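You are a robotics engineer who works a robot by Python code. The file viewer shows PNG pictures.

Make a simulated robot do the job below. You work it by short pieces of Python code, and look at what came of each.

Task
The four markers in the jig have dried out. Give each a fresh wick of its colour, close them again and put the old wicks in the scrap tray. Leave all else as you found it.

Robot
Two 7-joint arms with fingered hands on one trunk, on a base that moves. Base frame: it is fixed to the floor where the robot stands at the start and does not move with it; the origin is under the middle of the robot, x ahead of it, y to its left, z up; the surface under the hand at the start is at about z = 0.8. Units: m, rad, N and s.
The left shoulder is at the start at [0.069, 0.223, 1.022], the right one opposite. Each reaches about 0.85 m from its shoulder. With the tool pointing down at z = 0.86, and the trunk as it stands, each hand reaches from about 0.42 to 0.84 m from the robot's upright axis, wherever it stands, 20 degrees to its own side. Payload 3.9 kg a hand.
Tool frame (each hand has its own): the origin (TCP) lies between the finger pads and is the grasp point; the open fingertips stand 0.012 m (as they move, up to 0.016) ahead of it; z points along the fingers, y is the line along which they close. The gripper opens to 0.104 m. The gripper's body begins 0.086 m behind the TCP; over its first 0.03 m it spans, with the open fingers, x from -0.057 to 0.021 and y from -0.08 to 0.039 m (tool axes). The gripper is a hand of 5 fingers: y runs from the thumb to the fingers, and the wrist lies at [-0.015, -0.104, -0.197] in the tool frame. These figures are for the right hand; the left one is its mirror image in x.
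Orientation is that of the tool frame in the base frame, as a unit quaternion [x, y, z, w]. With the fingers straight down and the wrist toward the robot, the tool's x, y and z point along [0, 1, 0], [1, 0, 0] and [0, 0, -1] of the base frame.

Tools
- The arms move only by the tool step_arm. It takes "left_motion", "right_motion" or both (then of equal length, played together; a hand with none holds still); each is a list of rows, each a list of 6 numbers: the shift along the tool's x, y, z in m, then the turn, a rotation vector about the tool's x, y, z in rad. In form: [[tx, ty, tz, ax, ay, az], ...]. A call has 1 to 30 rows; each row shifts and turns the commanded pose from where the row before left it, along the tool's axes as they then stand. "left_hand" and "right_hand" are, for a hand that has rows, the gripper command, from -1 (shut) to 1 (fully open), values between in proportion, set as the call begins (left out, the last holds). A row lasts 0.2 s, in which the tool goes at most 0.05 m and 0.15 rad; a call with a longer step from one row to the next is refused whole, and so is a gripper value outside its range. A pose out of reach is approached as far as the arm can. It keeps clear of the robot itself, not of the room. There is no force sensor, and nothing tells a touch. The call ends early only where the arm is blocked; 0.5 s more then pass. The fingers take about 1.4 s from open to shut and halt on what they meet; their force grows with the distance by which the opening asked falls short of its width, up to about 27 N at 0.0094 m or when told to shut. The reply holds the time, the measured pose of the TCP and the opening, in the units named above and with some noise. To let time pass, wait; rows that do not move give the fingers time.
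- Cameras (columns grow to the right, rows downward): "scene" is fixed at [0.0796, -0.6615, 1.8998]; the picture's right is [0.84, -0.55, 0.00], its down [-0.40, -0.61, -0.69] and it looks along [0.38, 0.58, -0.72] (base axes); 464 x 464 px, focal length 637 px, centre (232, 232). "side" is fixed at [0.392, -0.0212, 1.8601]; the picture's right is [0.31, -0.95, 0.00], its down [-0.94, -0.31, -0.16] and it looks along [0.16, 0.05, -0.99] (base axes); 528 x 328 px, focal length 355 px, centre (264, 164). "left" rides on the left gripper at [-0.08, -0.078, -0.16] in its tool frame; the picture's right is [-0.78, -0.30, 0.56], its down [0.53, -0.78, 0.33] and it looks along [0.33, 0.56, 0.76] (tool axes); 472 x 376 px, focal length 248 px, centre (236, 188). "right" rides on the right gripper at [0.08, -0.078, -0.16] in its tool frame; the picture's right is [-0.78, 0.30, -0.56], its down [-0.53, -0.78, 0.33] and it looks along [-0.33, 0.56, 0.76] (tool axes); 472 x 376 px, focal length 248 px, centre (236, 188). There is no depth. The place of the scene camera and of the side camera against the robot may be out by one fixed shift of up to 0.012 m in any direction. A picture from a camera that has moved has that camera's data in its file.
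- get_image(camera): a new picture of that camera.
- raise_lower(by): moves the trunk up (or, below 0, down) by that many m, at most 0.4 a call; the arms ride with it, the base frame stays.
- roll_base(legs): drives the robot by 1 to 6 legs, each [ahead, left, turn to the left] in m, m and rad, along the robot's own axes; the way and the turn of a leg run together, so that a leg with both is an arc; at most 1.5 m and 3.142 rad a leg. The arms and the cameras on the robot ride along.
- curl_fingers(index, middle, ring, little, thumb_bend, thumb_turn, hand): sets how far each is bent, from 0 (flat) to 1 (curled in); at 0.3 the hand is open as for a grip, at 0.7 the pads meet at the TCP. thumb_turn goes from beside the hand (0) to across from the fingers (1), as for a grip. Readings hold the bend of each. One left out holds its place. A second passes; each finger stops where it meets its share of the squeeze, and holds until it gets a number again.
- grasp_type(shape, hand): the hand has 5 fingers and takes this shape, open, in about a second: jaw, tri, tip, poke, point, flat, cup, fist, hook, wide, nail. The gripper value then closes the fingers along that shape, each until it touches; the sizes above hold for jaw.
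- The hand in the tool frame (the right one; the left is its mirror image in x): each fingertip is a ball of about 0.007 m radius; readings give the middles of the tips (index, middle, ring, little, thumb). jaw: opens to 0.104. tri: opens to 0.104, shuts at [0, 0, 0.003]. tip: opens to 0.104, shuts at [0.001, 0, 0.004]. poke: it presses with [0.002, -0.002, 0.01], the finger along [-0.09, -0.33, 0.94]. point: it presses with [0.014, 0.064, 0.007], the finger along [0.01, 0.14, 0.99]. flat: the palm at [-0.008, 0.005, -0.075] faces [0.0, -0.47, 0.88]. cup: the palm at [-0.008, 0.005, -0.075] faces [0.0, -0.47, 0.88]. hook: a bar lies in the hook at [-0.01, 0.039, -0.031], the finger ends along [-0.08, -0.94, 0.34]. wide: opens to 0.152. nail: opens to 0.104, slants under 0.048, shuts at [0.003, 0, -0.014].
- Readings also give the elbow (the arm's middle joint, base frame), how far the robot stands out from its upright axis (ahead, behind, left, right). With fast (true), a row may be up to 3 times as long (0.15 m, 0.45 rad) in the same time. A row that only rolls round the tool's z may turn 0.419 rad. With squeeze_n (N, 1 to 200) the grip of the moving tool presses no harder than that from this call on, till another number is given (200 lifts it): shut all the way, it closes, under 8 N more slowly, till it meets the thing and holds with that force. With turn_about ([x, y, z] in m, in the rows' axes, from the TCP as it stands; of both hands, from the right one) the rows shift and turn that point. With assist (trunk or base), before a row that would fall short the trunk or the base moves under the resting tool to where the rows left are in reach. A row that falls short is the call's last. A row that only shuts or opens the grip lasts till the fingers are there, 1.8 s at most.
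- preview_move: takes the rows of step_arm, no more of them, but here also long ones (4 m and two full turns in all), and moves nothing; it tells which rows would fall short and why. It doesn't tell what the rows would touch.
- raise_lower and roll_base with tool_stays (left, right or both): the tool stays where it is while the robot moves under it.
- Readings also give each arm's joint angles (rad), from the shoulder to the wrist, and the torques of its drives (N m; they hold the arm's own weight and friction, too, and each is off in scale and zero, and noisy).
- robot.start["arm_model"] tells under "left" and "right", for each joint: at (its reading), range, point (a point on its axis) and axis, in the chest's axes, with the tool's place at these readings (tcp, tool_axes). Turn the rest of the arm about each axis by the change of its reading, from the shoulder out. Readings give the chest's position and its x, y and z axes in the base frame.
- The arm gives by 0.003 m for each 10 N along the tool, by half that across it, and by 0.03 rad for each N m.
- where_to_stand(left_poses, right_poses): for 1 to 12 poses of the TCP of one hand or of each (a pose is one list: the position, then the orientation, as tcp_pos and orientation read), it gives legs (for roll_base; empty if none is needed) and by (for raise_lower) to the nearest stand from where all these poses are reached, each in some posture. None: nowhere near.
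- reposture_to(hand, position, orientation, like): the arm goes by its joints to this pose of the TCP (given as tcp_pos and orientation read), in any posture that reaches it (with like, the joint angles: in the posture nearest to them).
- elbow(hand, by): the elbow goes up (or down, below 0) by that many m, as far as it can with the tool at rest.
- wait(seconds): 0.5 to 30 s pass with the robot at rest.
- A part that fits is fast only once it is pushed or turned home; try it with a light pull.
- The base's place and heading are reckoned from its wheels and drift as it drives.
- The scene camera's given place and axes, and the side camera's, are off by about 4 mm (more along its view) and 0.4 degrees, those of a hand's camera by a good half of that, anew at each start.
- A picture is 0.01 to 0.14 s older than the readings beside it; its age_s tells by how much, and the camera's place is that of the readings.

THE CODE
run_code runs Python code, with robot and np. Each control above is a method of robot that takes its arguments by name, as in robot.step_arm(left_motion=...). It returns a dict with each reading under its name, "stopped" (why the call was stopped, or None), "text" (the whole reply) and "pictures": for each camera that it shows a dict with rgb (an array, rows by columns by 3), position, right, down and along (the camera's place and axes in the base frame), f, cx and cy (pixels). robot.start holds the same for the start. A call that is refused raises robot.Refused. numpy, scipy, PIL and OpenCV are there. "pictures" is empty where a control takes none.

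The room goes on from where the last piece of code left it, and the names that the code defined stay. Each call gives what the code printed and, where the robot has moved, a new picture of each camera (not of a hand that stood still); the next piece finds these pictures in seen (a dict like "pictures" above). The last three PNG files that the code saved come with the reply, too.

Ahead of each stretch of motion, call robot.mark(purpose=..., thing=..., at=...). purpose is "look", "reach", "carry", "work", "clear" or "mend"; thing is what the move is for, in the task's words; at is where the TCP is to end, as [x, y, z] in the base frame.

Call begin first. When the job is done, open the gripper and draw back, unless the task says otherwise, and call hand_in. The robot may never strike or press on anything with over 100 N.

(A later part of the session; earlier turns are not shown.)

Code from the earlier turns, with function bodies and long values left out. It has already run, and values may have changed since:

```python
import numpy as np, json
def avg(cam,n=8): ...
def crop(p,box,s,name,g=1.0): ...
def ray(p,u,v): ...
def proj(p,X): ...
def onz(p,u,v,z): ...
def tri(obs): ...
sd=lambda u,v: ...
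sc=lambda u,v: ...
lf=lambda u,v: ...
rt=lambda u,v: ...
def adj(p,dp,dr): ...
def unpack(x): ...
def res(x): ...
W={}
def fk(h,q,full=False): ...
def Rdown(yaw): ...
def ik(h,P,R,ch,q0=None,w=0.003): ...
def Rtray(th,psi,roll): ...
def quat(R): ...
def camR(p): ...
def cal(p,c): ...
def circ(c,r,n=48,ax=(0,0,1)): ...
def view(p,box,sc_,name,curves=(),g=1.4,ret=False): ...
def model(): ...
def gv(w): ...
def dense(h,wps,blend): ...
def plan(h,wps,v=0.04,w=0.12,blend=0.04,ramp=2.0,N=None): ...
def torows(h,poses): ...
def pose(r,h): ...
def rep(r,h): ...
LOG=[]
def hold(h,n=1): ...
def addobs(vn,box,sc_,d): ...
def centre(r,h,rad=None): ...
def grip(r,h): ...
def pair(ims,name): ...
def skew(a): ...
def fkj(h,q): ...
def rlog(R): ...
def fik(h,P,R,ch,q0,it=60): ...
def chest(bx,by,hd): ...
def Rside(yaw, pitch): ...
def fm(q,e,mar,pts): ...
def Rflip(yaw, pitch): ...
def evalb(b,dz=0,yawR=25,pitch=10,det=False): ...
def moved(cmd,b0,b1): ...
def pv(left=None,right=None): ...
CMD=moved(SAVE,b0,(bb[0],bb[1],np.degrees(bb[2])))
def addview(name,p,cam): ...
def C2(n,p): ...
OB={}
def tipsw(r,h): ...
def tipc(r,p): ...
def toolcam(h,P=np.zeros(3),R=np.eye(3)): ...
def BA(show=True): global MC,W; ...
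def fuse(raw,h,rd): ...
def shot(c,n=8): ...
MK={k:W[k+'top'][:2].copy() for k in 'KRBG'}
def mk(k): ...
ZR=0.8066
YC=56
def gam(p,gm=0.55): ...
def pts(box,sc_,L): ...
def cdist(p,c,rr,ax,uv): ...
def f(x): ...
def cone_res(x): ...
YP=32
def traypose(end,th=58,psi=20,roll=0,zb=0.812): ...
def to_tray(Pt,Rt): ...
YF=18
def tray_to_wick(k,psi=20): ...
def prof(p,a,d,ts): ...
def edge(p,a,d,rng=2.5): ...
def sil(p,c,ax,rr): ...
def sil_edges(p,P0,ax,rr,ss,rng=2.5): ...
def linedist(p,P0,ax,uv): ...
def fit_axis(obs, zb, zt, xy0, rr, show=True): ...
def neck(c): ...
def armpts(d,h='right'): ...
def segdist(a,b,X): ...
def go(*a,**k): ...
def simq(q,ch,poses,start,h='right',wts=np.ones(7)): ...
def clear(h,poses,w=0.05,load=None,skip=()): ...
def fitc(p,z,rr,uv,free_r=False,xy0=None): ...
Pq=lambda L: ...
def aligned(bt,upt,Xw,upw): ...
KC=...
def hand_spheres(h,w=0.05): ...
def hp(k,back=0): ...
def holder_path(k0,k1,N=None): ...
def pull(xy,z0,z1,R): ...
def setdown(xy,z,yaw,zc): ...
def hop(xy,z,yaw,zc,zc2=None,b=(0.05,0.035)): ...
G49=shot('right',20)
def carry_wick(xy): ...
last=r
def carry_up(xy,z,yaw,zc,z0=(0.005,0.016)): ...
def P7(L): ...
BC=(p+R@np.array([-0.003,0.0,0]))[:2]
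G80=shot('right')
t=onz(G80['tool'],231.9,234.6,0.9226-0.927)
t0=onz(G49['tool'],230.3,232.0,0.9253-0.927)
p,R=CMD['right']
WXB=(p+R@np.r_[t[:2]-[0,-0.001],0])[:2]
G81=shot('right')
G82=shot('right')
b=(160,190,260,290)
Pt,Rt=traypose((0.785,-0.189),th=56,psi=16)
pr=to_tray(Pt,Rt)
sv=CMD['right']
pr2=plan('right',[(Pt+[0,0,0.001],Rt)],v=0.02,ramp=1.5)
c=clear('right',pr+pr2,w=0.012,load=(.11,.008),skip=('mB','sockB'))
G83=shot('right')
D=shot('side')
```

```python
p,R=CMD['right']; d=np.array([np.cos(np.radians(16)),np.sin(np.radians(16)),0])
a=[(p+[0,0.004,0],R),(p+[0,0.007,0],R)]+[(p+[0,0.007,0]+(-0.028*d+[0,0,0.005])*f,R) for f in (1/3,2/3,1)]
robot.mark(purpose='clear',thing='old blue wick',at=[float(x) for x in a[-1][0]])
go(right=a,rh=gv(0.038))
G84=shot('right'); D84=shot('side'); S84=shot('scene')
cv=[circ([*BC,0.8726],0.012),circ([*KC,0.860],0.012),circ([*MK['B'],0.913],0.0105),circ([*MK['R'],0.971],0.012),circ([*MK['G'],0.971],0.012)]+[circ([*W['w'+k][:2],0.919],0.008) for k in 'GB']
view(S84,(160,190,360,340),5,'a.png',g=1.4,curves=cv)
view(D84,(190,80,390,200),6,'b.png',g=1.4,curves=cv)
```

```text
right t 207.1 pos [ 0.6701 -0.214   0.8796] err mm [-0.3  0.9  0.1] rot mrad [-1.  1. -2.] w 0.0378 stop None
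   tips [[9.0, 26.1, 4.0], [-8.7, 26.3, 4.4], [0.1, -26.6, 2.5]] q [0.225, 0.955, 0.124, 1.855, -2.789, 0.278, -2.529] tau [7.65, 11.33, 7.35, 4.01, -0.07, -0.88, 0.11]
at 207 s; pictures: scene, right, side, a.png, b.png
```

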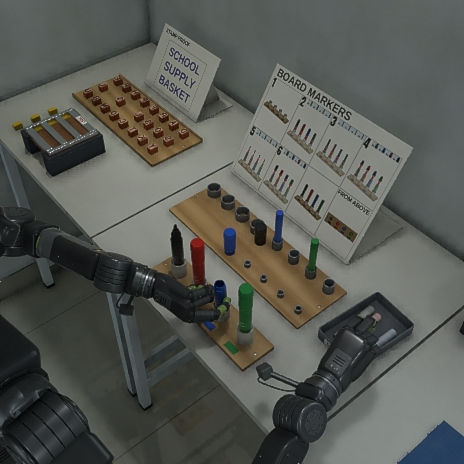

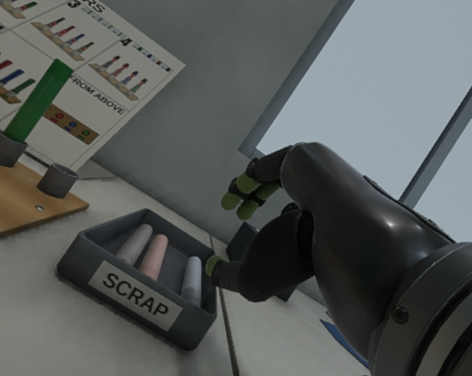

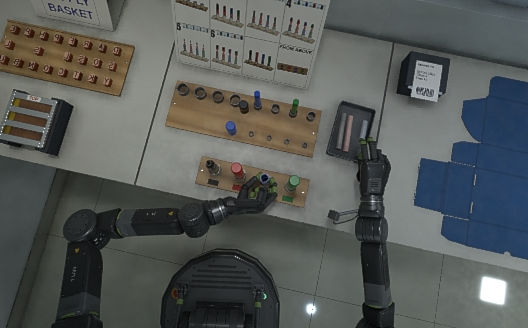

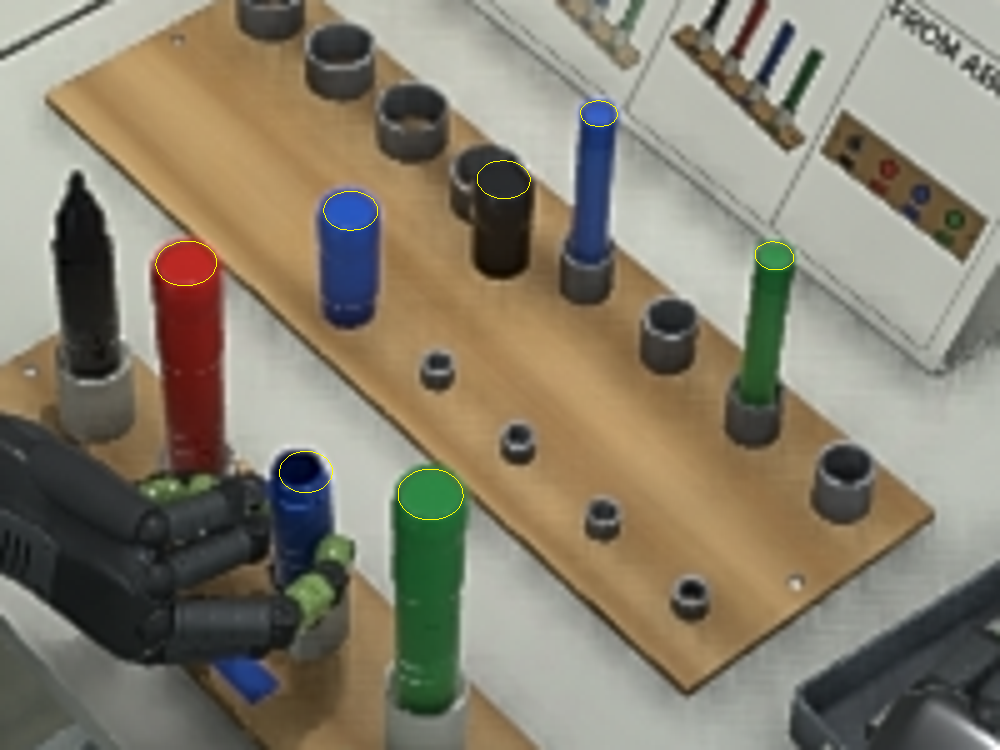

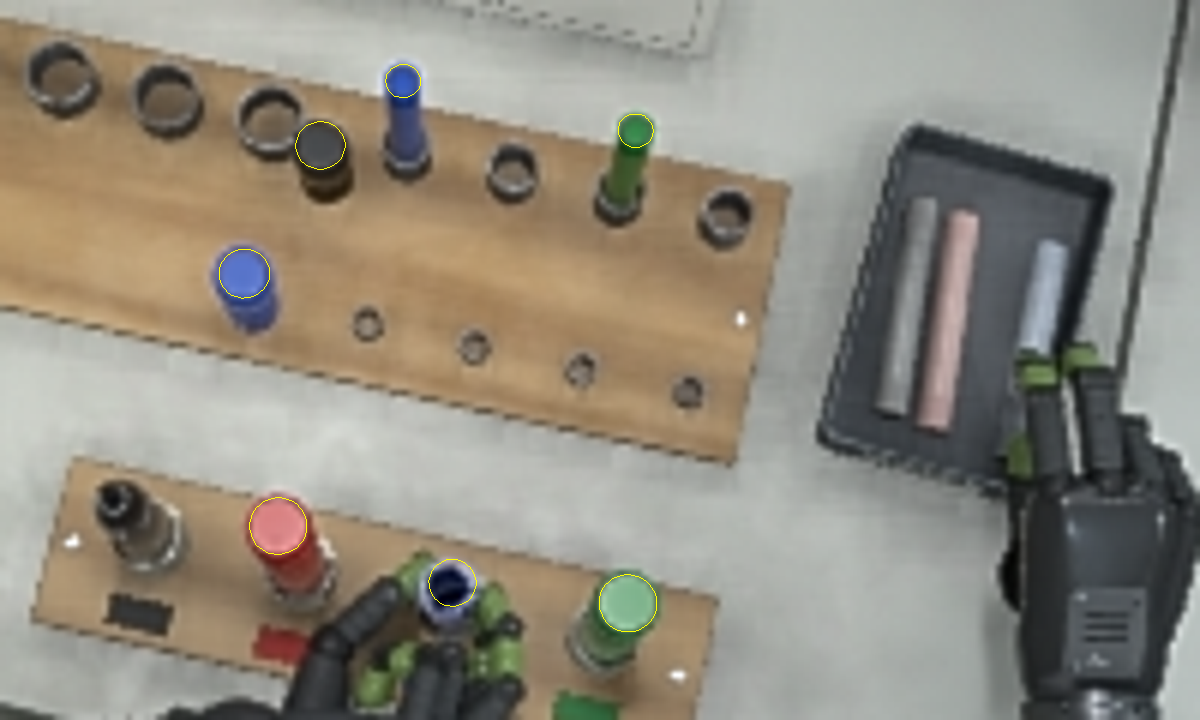

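```python
w=W['wB'][:2]+np.array([0.0016,-0.002])
b=plan('right',[((0.668,-0.165,0.97),Rtray(35,18,0)),((*w,0.995),Rdown(YF)),((*w,0.94),None)],blend=[0.05,0.027],w=0.13)
c=clear('right',b+[(np.r_[w,0.916],Rdown(YF))],w=0.038)
assert c>0.012
robot.mark(purpose='reach',thing='fresh blue wick',at=[*map(float,w),0.916])
go(right=b)
G85=shot('right')
view(gam(G85),(130,140,330,340),4,'a.png',g=1.0,curves=[circ([*W['wB'][:2],0.919],0.008)])
```

```text
right 14 rows; nearest: [('wB', 10, 'row', 13, 's', 20), ('trF10', 22, 'row', 0, 's', 23), ('trF11', 22, 'row', 0, 's', 23), ('trR0', 22, 'row', 0, 's', 23)]
   forearm -1 mm from G (row 13), table 65 mm; end elbow [ 0.416 -0.115  0.993] margin 0.11 j5
Traceback (most recent call last):
  File "code125", line 4, in <module>
    assert c>0.012
           ^^^^^^^
AssertionError
at 207 s; pictures: none, as the robot has not moved
```

```python
print(last['right_elbow'],last['right_joint angles'])
for z in (0.94,0.96,0.98):
    b=plan('right',[((0.668,-0.165,0.97),Rtray(35,18,0)),((*w,1.0),Rdown(YF)),((*w,z),None)],blend=[0.05,min(0.027,0.9*(1.0-z))],w=0.13)
    print(z); clear('right',b,w=0.038)
for i,(c,r) in enumerate(LOG):
    if 24<=i<=30 or 63<=i<=70: print(i,r['t'],np.round(c['right'][0],4),r['right_elbow'],r['right_joint angles'])
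```

```text
[0.184, -0.3947, 0.8315] [0.225, 0.955, 0.124, 1.855, -2.789, 0.278, -2.529]
0.94
right 14 rows; nearest: [('wB', 17, 'row', 13, 's', 20), ('trF10', 22, 'row', 0, 's', 23), ('trF11', 22, 'row', 0, 's', 23), ('trR0', 22, 'row', 0, 's', 23)]
   forearm 16 mm from G (row 13), table 63 mm; end elbow [ 0.417 -0.11   1.009] margin 0.11 j5
0.96
right 13 rows; nearest: [('trF10', 22, 'row', 0, 's', 23), ('trF11', 22, 'row', 0, 's', 23), ('trR0', 22, 'row', 0, 's', 23), ('trR1', 23, 'row', 0, 's', 22)]
   forearm 31 mm from G (row 12), table 64 mm; end elbow [ 0.416 -0.105  1.023] margin 0.11 j5
0.98
right 13 rows; nearest: [('trF10', 22, 'row', 0, 's', 23), ('trF11', 22, 'row', 0, 's', 23), ('trR0', 22, 'row', 0, 's', 23), ('trR1', 23, 'row', 0, 's', 22)]
   forearm 45 mm from G (row 12), table 63 mm; end elbow [ 0.415 -0.1    1.038] margin 0.11 j5
24 57.1 [ 0.6993 -0.1812  0.8745] [0.2188, -0.3878, 0.8422] [0.429, 0.972, -0.106, 1.728, -2.752, 0.206, -2.545]
25 58.8 [ 0.6993 -0.1812  0.8745] [0.2188, -0.3878, 0.8422] [0.429, 0.972, -0.105, 1.73, -2.754, 0.209, -2.543]
26 60.3 [ 0.673  -0.1908  0.8795] [0.1972, -0.4006, 0.8418] [0.286, 0.986, 0.035, 1.827, -2.698, 0.232, -2.583]
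27 63.1 [0.7238 0.0606 0.94  ] [0.4156, -0.1552, 0.9993] [1.66, 0.346, -0.801, 1.011, -2.365, 1.494, -2.773]
28 64.2 [0.725  0.0585 0.916 ] [0.4153, -0.1686, 0.9888] [1.635, 0.384, -0.869, 1.038, -2.323, 1.438, -2.742]
29 65.8 [0.725  0.0585 0.916 ] [0.4179, -0.1673, 0.9912] [1.635, 0.382, -0.869, 1.038, -2.323, 1.438, -2.742]
30 68.9 [0.4889 0.1721 1.03  ] [0.4196, -0.1556, 1.034] [1.785, 0.351, -0.874, 1.625, -1.868, 1.698, -2.697]
63 135.7 [ 0.6993 -0.2012  0.8745] [0.2163, -0.4012, 0.8565] [0.394, 1.028, -0.089, 1.71, -2.74, 0.154, -2.506]
64 138.2 [ 0.673  -0.2108  0.8795] [0.1882, -0.4119, 0.8552] [0.236, 1.033, 0.066, 1.806, -2.672, 0.176, -2.567]
65 140.8 [ 0.7352 -0.0492  0.94  ] [0.4053, -0.2285, 0.9946] [1.63, 0.567, -0.78, 1.073, -2.244, 1.475, -2.908]
66 141.8 [ 0.7343 -0.0511  0.916 ] [0.4067, -0.2316, 0.9789] [1.573, 0.579, -0.757, 1.11, -2.264, 1.454, -2.901]
67 143.3 [ 0.7343 -0.0511  0.916 ] [0.4067, -0.2316, 0.9789] [1.574, 0.579, -0.757, 1.108, -2.264, 1.454, -2.901]
68 147.5 [0.4966 0.0964 1.03  ] [0.4071, -0.2262, 1.0294] [1.761, 0.567, -0.843, 1.747, -1.749, 1.688, -2.752]
69 148.5 [0.4968 0.0983 1.016 ] [0.4084, -0.227, 1.0198] [1.735, 0.572, -0.853, 1.766, -1.766, 1.667, -2.747]
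70 150.3 [0.4975 0.0978 0.925 ] [0.395, -0.2523, 0.9701] [1.545, 0.651, -0.911, 1.897, -1.88, 1.518, -2.738]
at 207 s; pictures: none, as the robot has not moved
```

```python
b=plan('right',[((0.668,-0.165,0.97),Rtray(35,18,0)),((*w,1.0),Rdown(YF)),((*w,0.965),None)],blend=[0.05,0.027],w=0.13)
c=clear('right',b,w=0.038); assert c>0.02
robot.mark(purpose='reach',thing='fresh blue wick',at=[*map(float,w),0.916])
go(right=b)
r=robot.elbow(hand='right',by=0.075); last=r; print(r['stopped'],r['right_elbow']); rep(r,'right')
G85=shot('right')
view(gam(G85),(130,140,330,340),4,'a.png',g=1.0,curves=[circ([*W['wB'][:2],0.919],0.008)])
clear('right',[(np.r_[w,z],Rdown(YF)) for z in (0.95,0.93,0.916)],w=0.038)
```

```text
right 13 rows; nearest: [('trF10', 22, 'row', 0, 's', 23), ('trF11', 22, 'row', 0, 's', 23), ('trR0', 22, 'row', 0, 's', 23), ('trR1', 23, 'row', 0, 's', 22)]
   forearm 34 mm from G (row 12), table 64 mm; end elbow [ 0.416 -0.104  1.027] margin 0.11 j5
right t 210.4 pos [0.718  0.1146 0.9655] err mm [-1.4  2.2  0.5] rot mrad [ 2. -4.  1.] w 0.0378 stop None
   tips [[9.0, 26.1, 4.0], [-8.7, 26.3, 4.4], [0.1, -26.6, 2.5]] q [1.787, 0.239, -0.949, 0.874, -2.292, 1.452, -2.704] tau [19.1, 0.08, 5.51, 3.57, -0.23, -0.59, 0.18]
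None [0.4056, -0.1394, 1.1144]
right t 212.0 pos [0.718  0.1142 0.965 ] err mm [-1.4  1.8  0. ] rot mrad [ 0.  0. -0.] w 0.0378 stop None
   tips [[9.0, 26.1, 4.0], [-8.7, 26.3, 4.4], [0.1, -26.6, 2.5]] q [2.079, 0.309, -1.698, 0.871, -1.665, 1.166, -2.576] tau [18.79, -1.04, 6.6, -1.59, -0.32, -0.53, -0.01]
right 3 rows; nearest: [('wB', 10, 'row', 2, 's', 20), ('capK', 55, 'row', 2, 's', 20), ('wG', 62, 'row', 2, 's', 58), ('card', 65, 'row', 2, 's', 14)]
   forearm 79 mm from G (row 2), table 243 mm; end elbow [ 0.411 -0.149  1.093] margin 0.44 j7
at 212 s; pictures: scene, right, side, a.png
```

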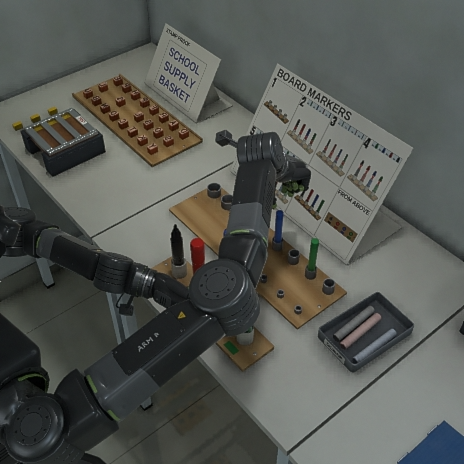

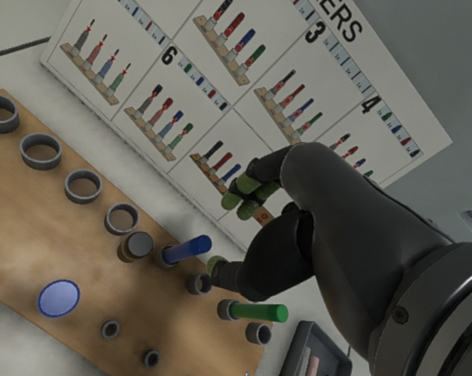

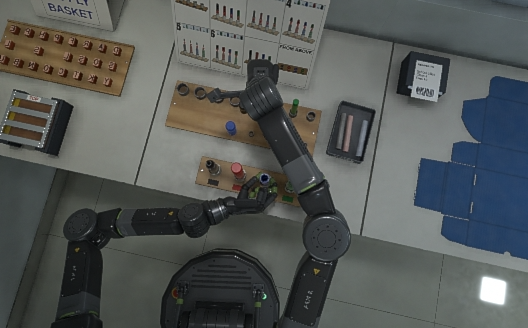

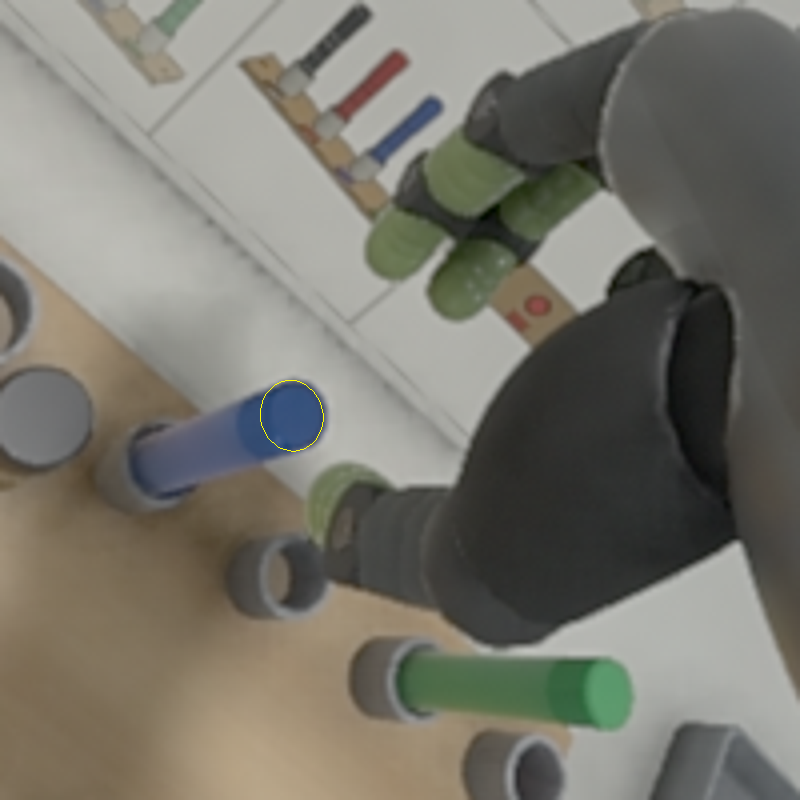

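```python
t=onz(G85['tool'],203.75,244.0,0.965-0.919); print(t)
p,R=CMD['right']
FW=(p+R@np.r_[t[:2]-[0,-0.001],0])[:2]; print(FW,FW-W['wB'][:2])
pr=[(np.r_[FW,z],R) for z in (0.957,0.941,0.927,0.919,0.9165)]
robot.mark(purpose='reach',thing='fresh blue wick',at=[*map(float,FW),0.9165])
go(right=pr)
G86=shot('right')
b=(180,190,280,290)
view(gam(G86),b,7,'a.png',g=1.0,curves=[circ([*W['wB'][:2],0.919],0.008)])
```

```text
[-0.0006 -0.0004  0.046 ]
[0.7202 0.1121] [ 0.0024 -0.0024]
right t 213.3 pos [0.7201 0.1133 0.9173] err mm [-0.1  1.2  0.8] rot mrad [ 0.  0. -0.] w 0.0378 stop None
   tips [[9.0, 26.1, 4.0], [-8.7, 26.3, 4.4], [0.1, -26.6, 2.5]] q [2.014, 0.344, -1.724, 0.948, -1.717, 1.094, -2.51] tau [18.79, -0.47, 6.54, -1.26, -0.37, -0.63, 0.07]
at 213 s; pictures: scene, right, side, a.png
```

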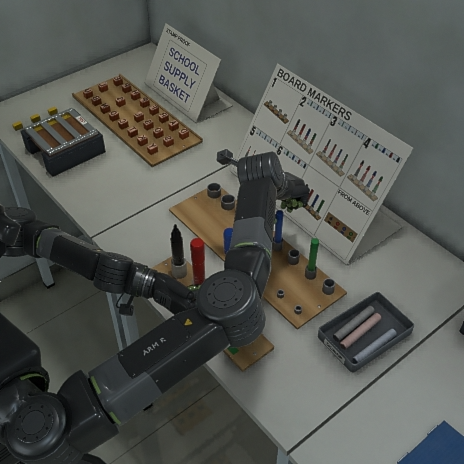

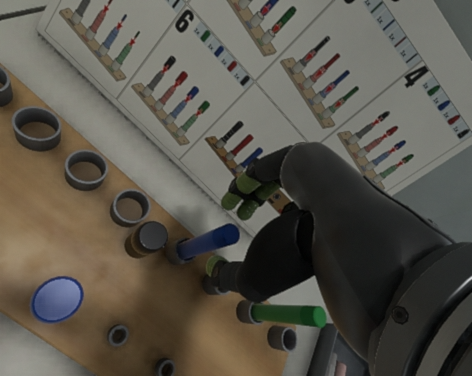

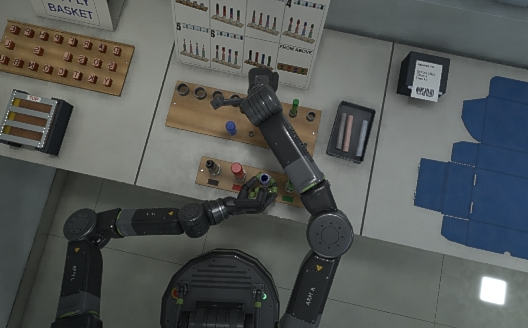

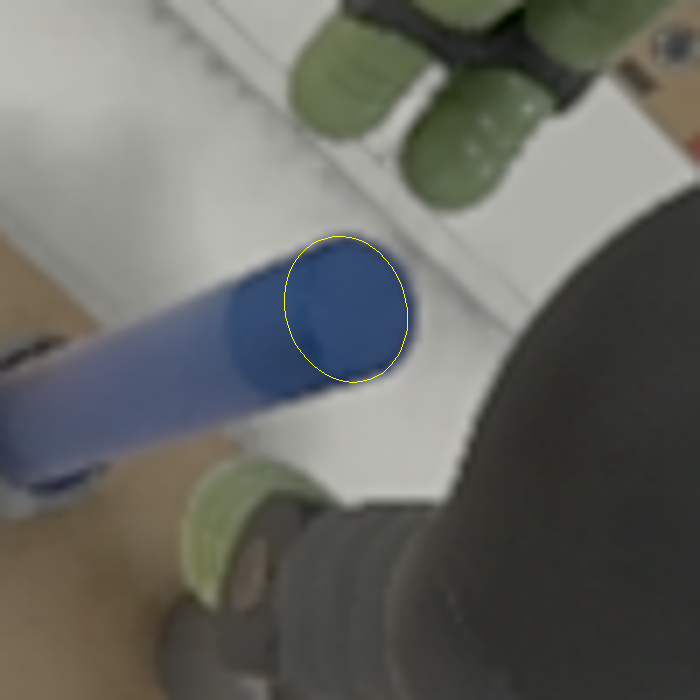

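```python
go(right=hold('right'),rh=-1,sq=9); grip(last,'right')
G87=shot('right')
assert 0.002<last['right_width']<0.014
OB.pop('wB'); OB['sockwB']=(*W['wB'][:2],0.012,0.837)
pc=carry_wick(WXB)
pc[-1]=(pc[-1][0]+[0,0,0.002],pc[-1][1])
c=clear('right',pc,w=0.012,load=(.11,.008),skip=('sockwB','mB'))
assert c>0.012
robot.mark(purpose='carry',thing='fresh blue wick',at=[*map(float,WXB),0.9275])
go(right=pc); grip(last,'right')
G88=shot('right'); S88=shot('scene')
b=(150,220,210,280)
pair([view(gam(G82),b,10,'',g=1.0,ret=True),view(gam(G88),b,10,'',g=1.0,ret=True)],'a.png')
view(gam(S88),(200,255,240,305),14,'b.png',g=1.0)
```

```text
right t 216.1 pos [0.7201 0.1128 0.9172] err mm [-0.1  0.7  0.7] rot mrad [ 2. -4.  1.] w 0.0077 stop None
   tips [[9.3, 8.0, 3.8], [-8.9, 9.3, 4.6], [-1.0, -16.2, 3.7]] q [2.014, 0.346, -1.724, 0.948, -1.716, 1.094, -2.512] tau [18.25, -1.43, 6.47, -1.99, -0.33, -0.39, 0.09]
   centre in tool mm [-0.6 -2.1] dia 14.2 world [0.7184 0.1109 0.9165]
right 13 rows; nearest: [('table', 5, 'row', 0, 's', 91), ('capK', 24, 'row', 0, 's', 87), ('mR', 49, 'row', 10, 's', 90), ('L4', 50, 'row', 0, 's', 90)]
   forearm 83 mm from G (row 0), table 245 mm; end elbow [ 0.344 -0.329  1.117] margin 0.10 j7
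right t 219.1 pos [0.5009 0.0216 1.0321] err mm [-1.5 -0.2  0.1] rot mrad [ 0.  0. -3.] w 0.0072 stop None
   tips [[9.3, 8.0, 3.8], [-8.9, 9.3, 4.6], [-0.1, -14.3, 2.6]] q [2.241, 0.913, -1.489, 1.794, -1.344, 1.306, -2.885] tau [12.35, -3.01, 7.82, -1.72, 0.01, -0.57, 0.13]
   centre in tool mm [-0.5 -1. ] dia 12.6 world [0.5022 0.0207 1.032 ]
at 219 s; pictures: scene, right, side, a.png, b.png
```

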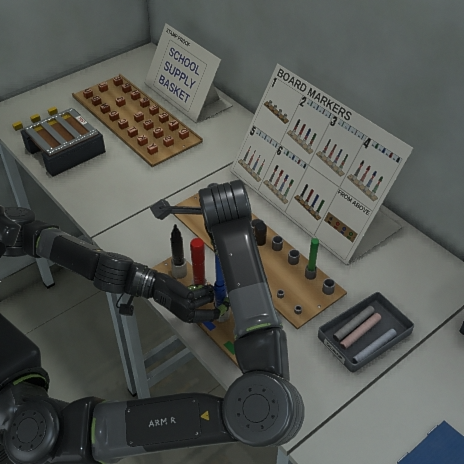

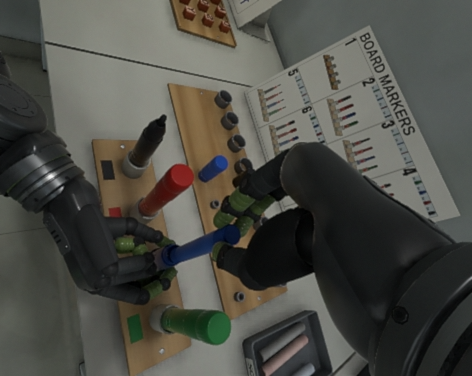

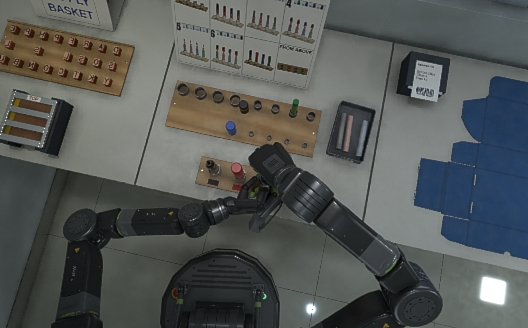

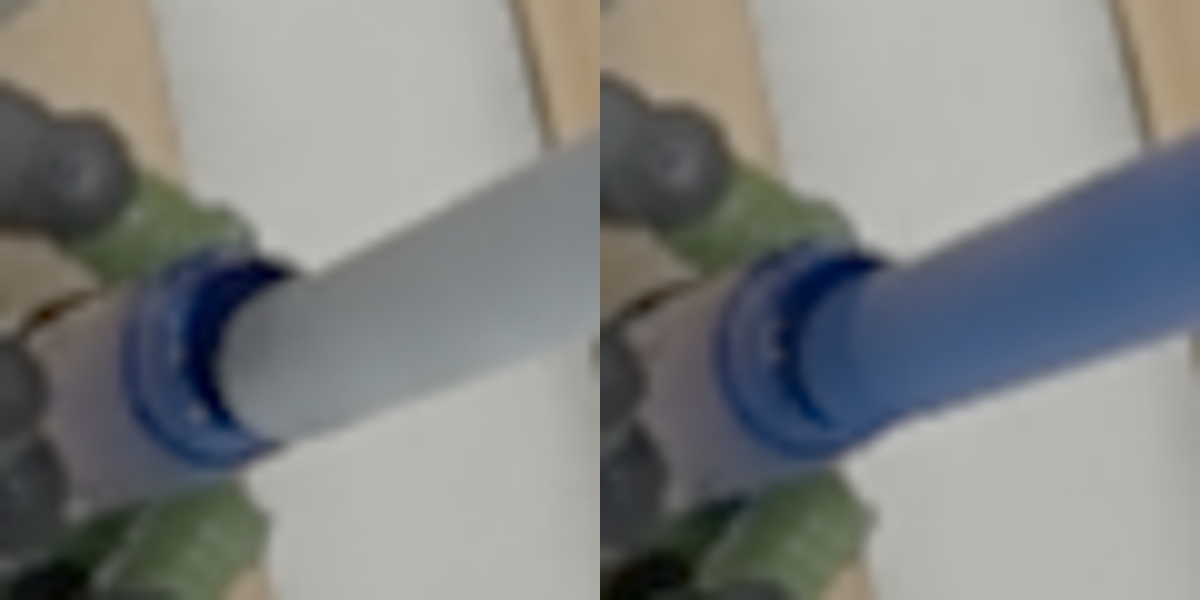

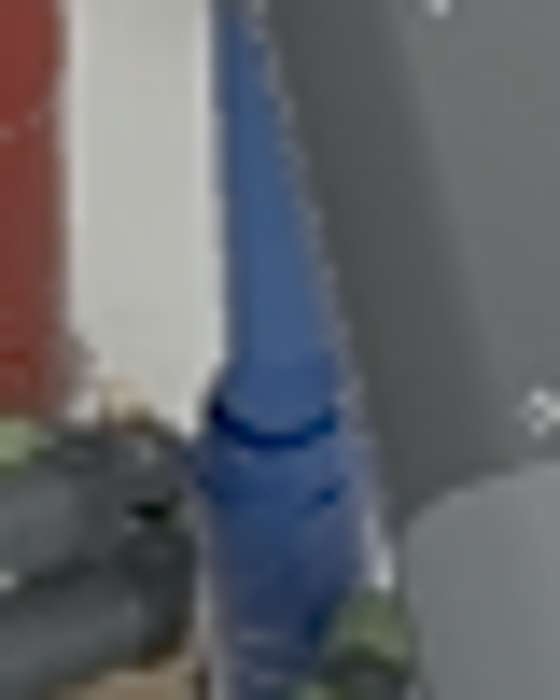

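```python
b=(160,237,195,272); T=G88['tool']
q=dict(T); a=np.asarray(T['rgb']).astype(float); q['rgb']=np.dstack([a[...,2]*1.5+a[...,1]*1.5]*3)
zb_=0.1106; zo=1.0321-0.913
wb,_,e1=fitc(T,zb_,0.0078,pts((150,220),10,[(202,355),(208,322),(228,295),(260,277),(212,392),(240,417),(285,425)]))
bo,_,e2=fitc(T,zo,0.009,pts((150,220),10,[(181,345),(188,305),(210,272),(245,256),(280,258),(190,385),(222,418)]))
print(wb,e1,bo,e2)
cv=[circ([*wb,zb_],0.0078),circ([*bo,zo],0.009)]
pair([view(q,b,20,'',g=1.0,ret=True),view(q,b,20,'',g=1.0,ret=True,curves=cv)],'a.png')
p,R=CMD['right']; wbw=p+R@np.r_[wb,zb_]; bow=p+R@np.r_[bo,zo]; print(wbw,bow)
a=np.asarray(S88['rgb']).astype(float); q2=dict(S88); q2['rgb']=np.dstack([a[...,2]*1.2+a[...,1]*1.2]*3)
pair([view(q2,(205,267,235,302),20,'',g=1.0,ret=True),view(q2,(205,267,235,302),20,'',g=1.0,ret=True,curves=[circ(wbw,0.0078),circ(bow,0.009)])],'b.png')
```

```text
[-0.0011 -0.0023] 0.3598135984625973 [-0.0014  0.0007] 0.5777774669396181
[0.5021 0.0193 0.9214] [0.504  0.0216 0.9129]
at 219 s; pictures: a.png, b.png
```

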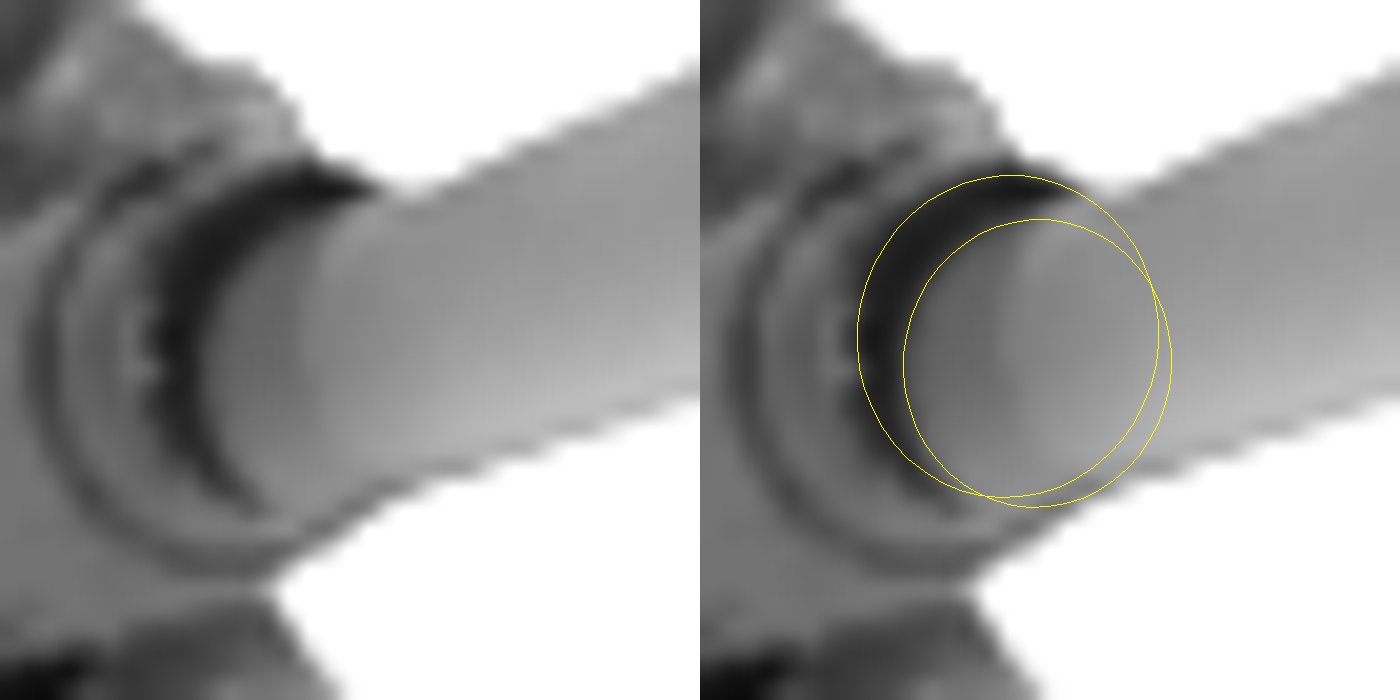

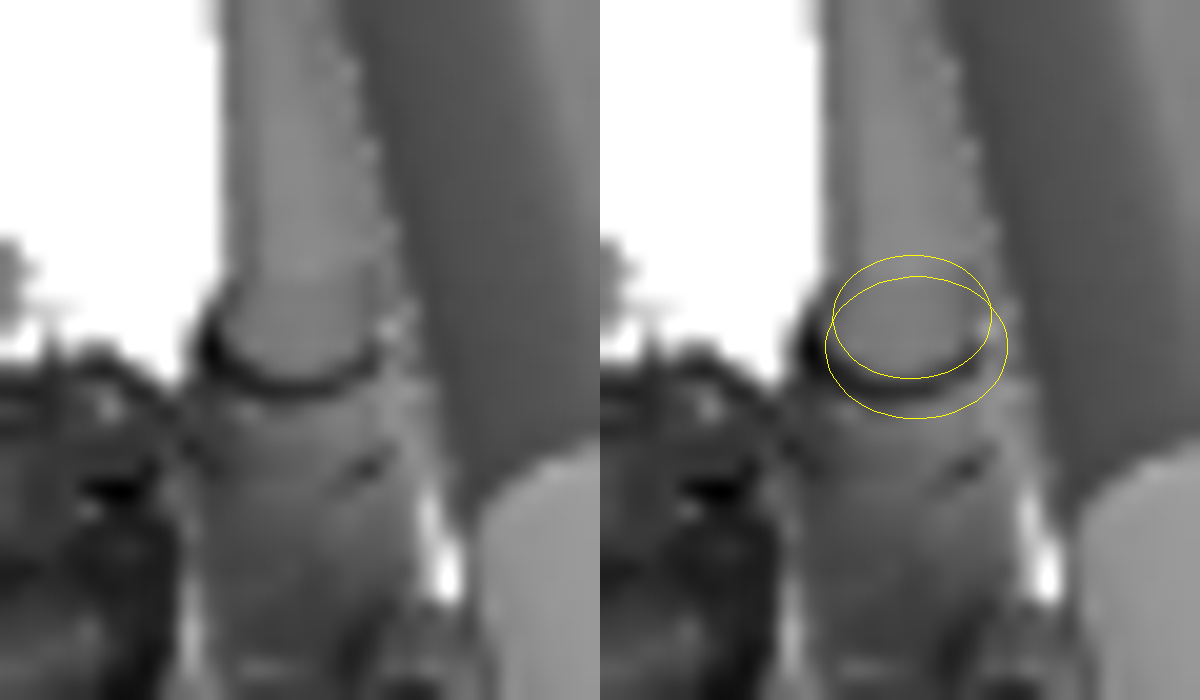

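```python
IX=WXB+np.array([0.0011,0.0018]); R=Rdown(YC)
go(right=[(np.r_[IX,1.029],R),(np.r_[IX,1.024],R),(np.r_[IX,1.017],R)])
G89=shot('right')
b=(150,220,210,280)
pair([view(gam(G88),b,10,'',g=1.0,ret=True),view(gam(G89),b,10,'',g=1.0,ret=True)],'a.png')
```

```text
right t 220.0 pos [0.5011 0.0242 1.0166] err mm [-2.4  0.6 -0.4] rot mrad [-1.  4. -3.] w 0.0072 stop None
   tips [[9.3, 8.0, 3.8], [-8.9, 9.3, 4.6], [-0.1, -14.3, 2.6]] q [2.213, 0.922, -1.497, 1.822, -1.368, 1.278, -2.873] tau [12.15, -2.68, 7.98, -1.91, -0.15, -0.73, 0.16]
at 220 s; pictures: scene, right, side, a.png
```

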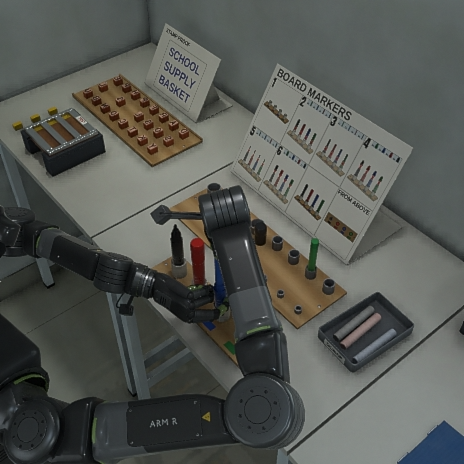

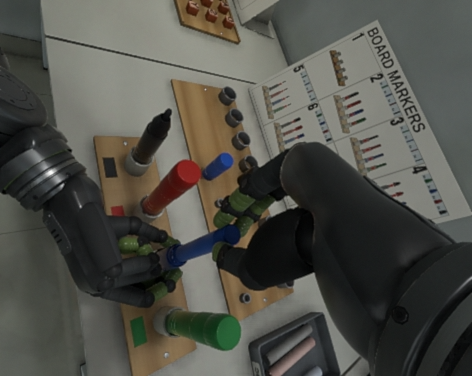

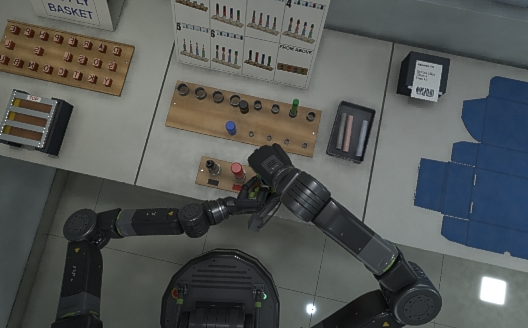

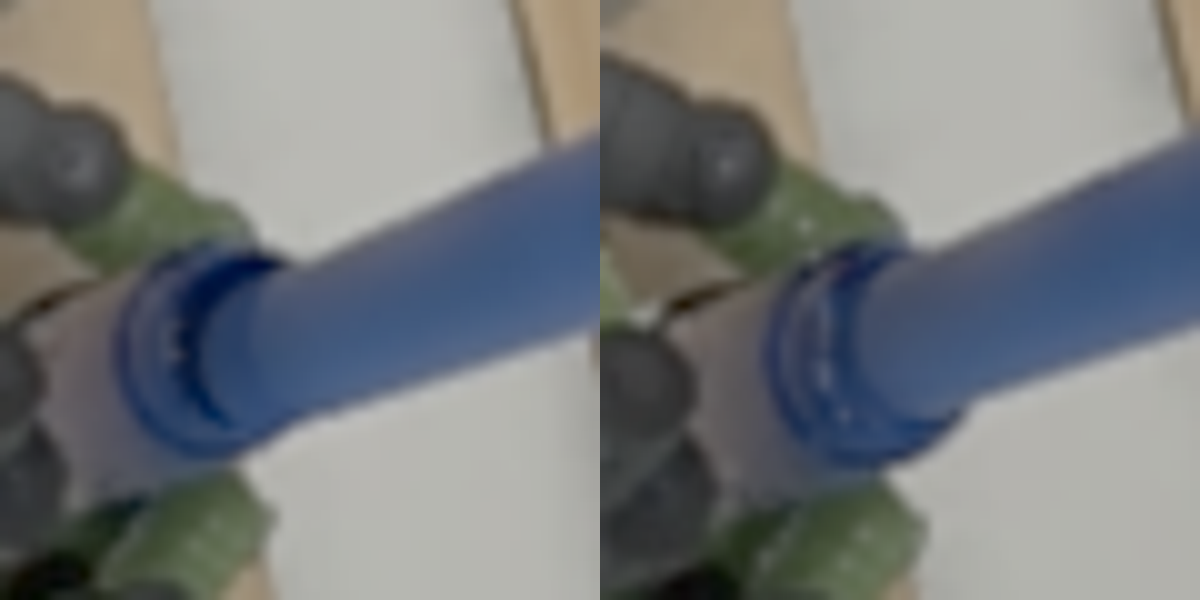

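```python
R=Rdown(YC); EX=np.array([0.5028,0.0222])
pr=[(np.r_[IX+(EX-IX)*min(1,(1.017-z)/0.07),z],R) for z in (1.007,0.991,0.971,0.953,0.940,0.932,0.928,0.926)]
c=clear('right',pr,w=0.012,skip=('mB','sockB')); assert c>0.012
go(right=pr)
G90=shot('right')
b=(180,190,280,290)
pair([view(gam(G81),b,7,'',g=1.0,ret=True),view(gam(G90),b,7,'',g=1.0,ret=True)],'a.png')
```

```text
right 8 rows; nearest: [('mR', 21, 'row', 5, 's', 4), ('mG', 25, 'row', 6, 's', 59), ('sockR', 77, 'row', 7, 's', 0), ('sockG', 81, 'row', 7, 's', 20)]
   forearm 123 mm from G (row 7), table 247 mm; end elbow [ 0.342 -0.349  1.077] margin 0.13 j7
right t 221.8 pos [0.5018 0.0233 0.9287] err mm [-1.   1.1  2.7] rot mrad [ 3. -3. -6.] w 0.0077 stop None
   tips [[9.3, 8.0, 3.8], [-9.0, 8.1, 3.1], [0.1, -16.3, 3.0]] q [2.047, 0.995, -1.571, 1.958, -1.538, 1.101, -2.827] tau [9.32, -1.75, 6.18, -0.38, -0.19, -0.15, -0.01]
at 222 s; pictures: scene, right, side, a.png
```

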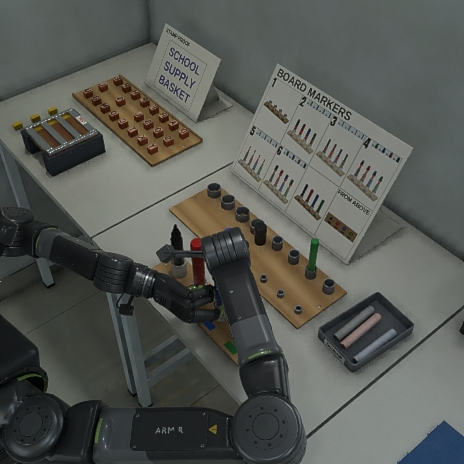

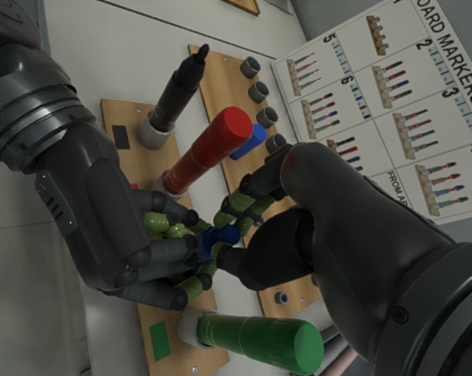

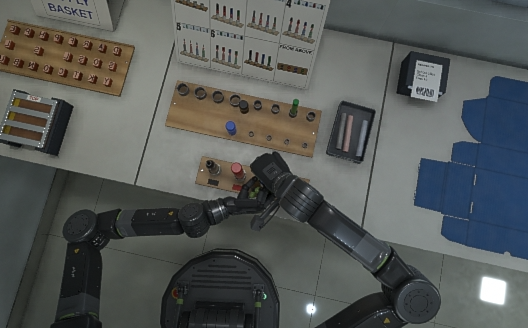

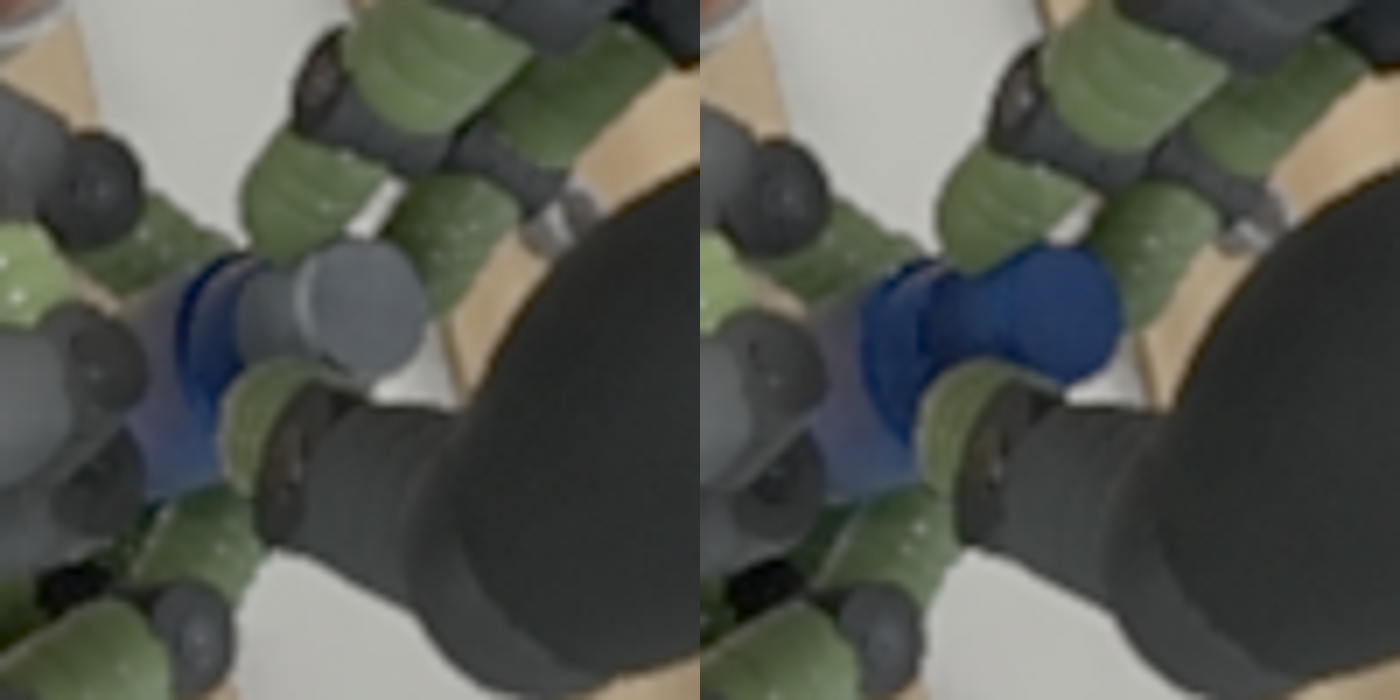

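```python
robot.mark(purpose='clear',thing='fresh blue wick',at=[*map(float,EX),0.926])
go(right=hold('right'),rh=gv(0.040))
OB['mB']=(*MK['B'],0.0123,0.927)
G91=shot('right')
b=(190,205,260,275)
pair([view(gam(G80),b,10,'',g=1.0,ret=True),view(gam(G91),b,10,'',g=1.0,ret=True)],'a.png')
```

```text
right t 223.6 pos [0.5023 0.0218 0.926 ] err mm [-0.5 -0.4  0. ] rot mrad [ 2.  1. -3.] w 0.0398 stop None
   tips [[9.0, 26.9, 3.7], [-9.8, 27.1, 4.9], [-0.5, -28.8, 2.9]] q [2.044, 0.995, -1.573, 1.962, -1.539, 1.101, -2.827] tau [11.97, -2.4, 7.67, -1.11, -0.13, -0.63, 0.05]
at 224 s; pictures: scene, right, side, a.png
```

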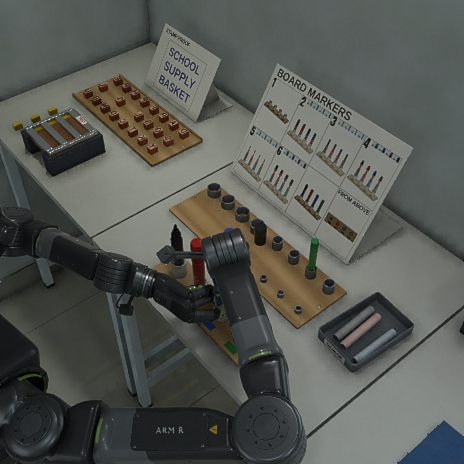

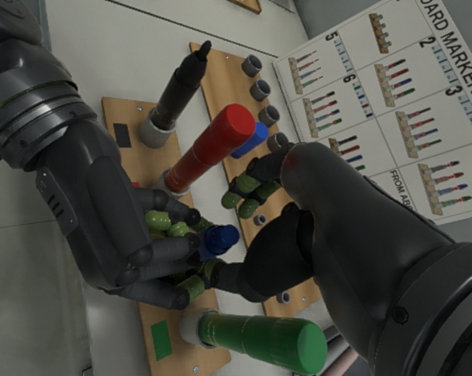

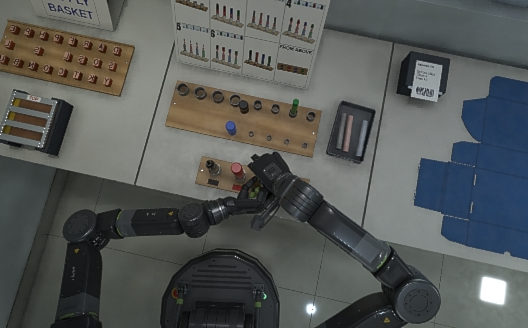

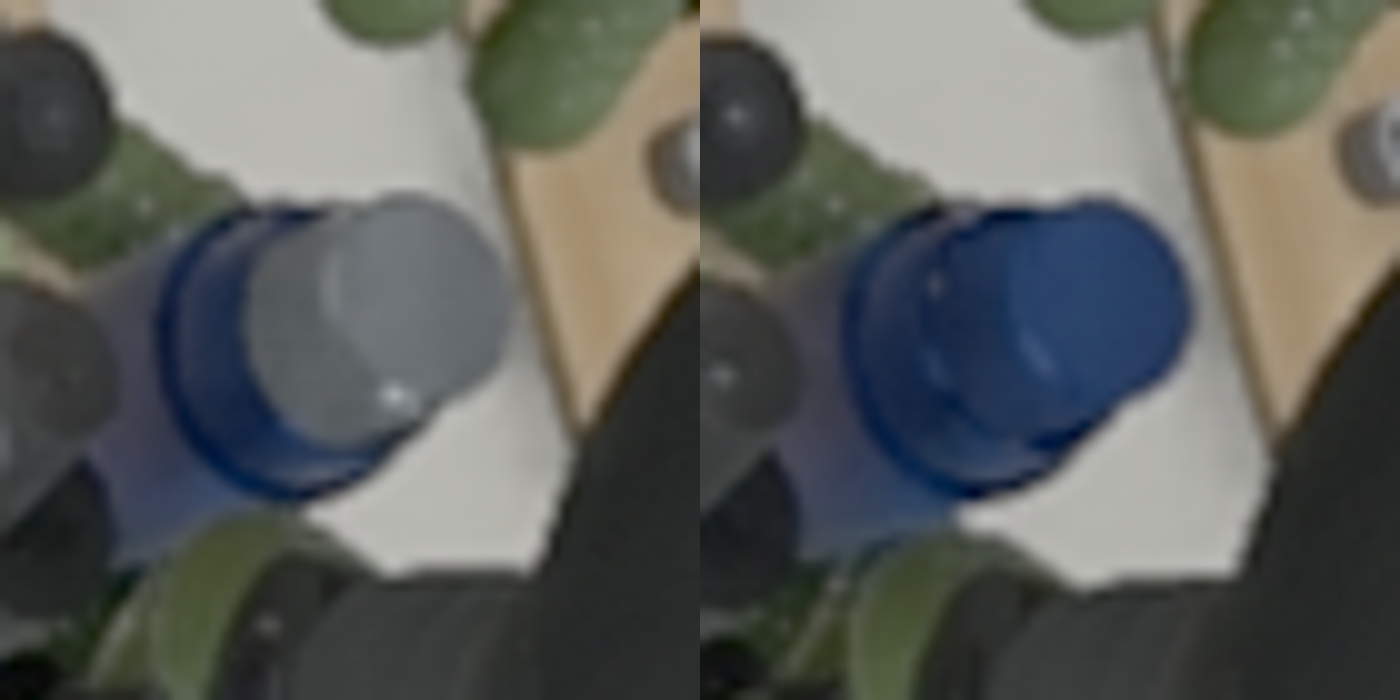

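```python
cx=BC+np.array([0.0015,0.0])
p,R=CMD['right']
pr=plan('right',[((*(p[:2]+[0.001,0.001]),0.995),None),((*cx,0.985),Rdown(YP)),((*cx,0.897),None)],blend=[0.03,0.05])
c=clear('right',pr+[(np.r_[cx,0.859],Rdown(YP))],w=0.046,skip=('cap',)); assert c>0.012
robot.mark(purpose='reach',thing='blue cap with cone',at=[*map(float,cx),0.859])
go(right=pr,rh=gv(0.046))
G92=shot('right')
view(gam(G92),(160,190,260,290),7,'a.png',g=1.0,curves=[circ([*BC,0.8726],0.012),circ([*BC,ZR],0.0127)])
```

```text
right 12 rows; nearest: [('mB', 10, 'row', 0, 's', 20), ('mR', 18, 'row', 0, 's', 4), ('mG', 25, 'row', 0, 's', 59), ('capK', 25, 'row', 11, 's', 11)]
   forearm 46 mm from R (row 11), table 205 mm; end elbow [ 0.413 -0.179  1.071] margin 0.14 j7
right t 226.2 pos [0.6194 0.1623 0.897 ] err mm [-1.7 -0.3  0. ] rot mrad [-3. -1. -3.] w 0.0445 stop None
   tips [[8.3, 30.8, 3.5], [-8.5, 30.6, 3.9], [0.7, -31.2, 3.4]] q [2.012, 0.433, -1.71, 1.379, -1.785, 1.073, -2.382] tau [17.29, -0.45, 7.97, -1.18, -0.4, -0.55, 0.1]
at 226 s; pictures: scene, right, side, a.png
```

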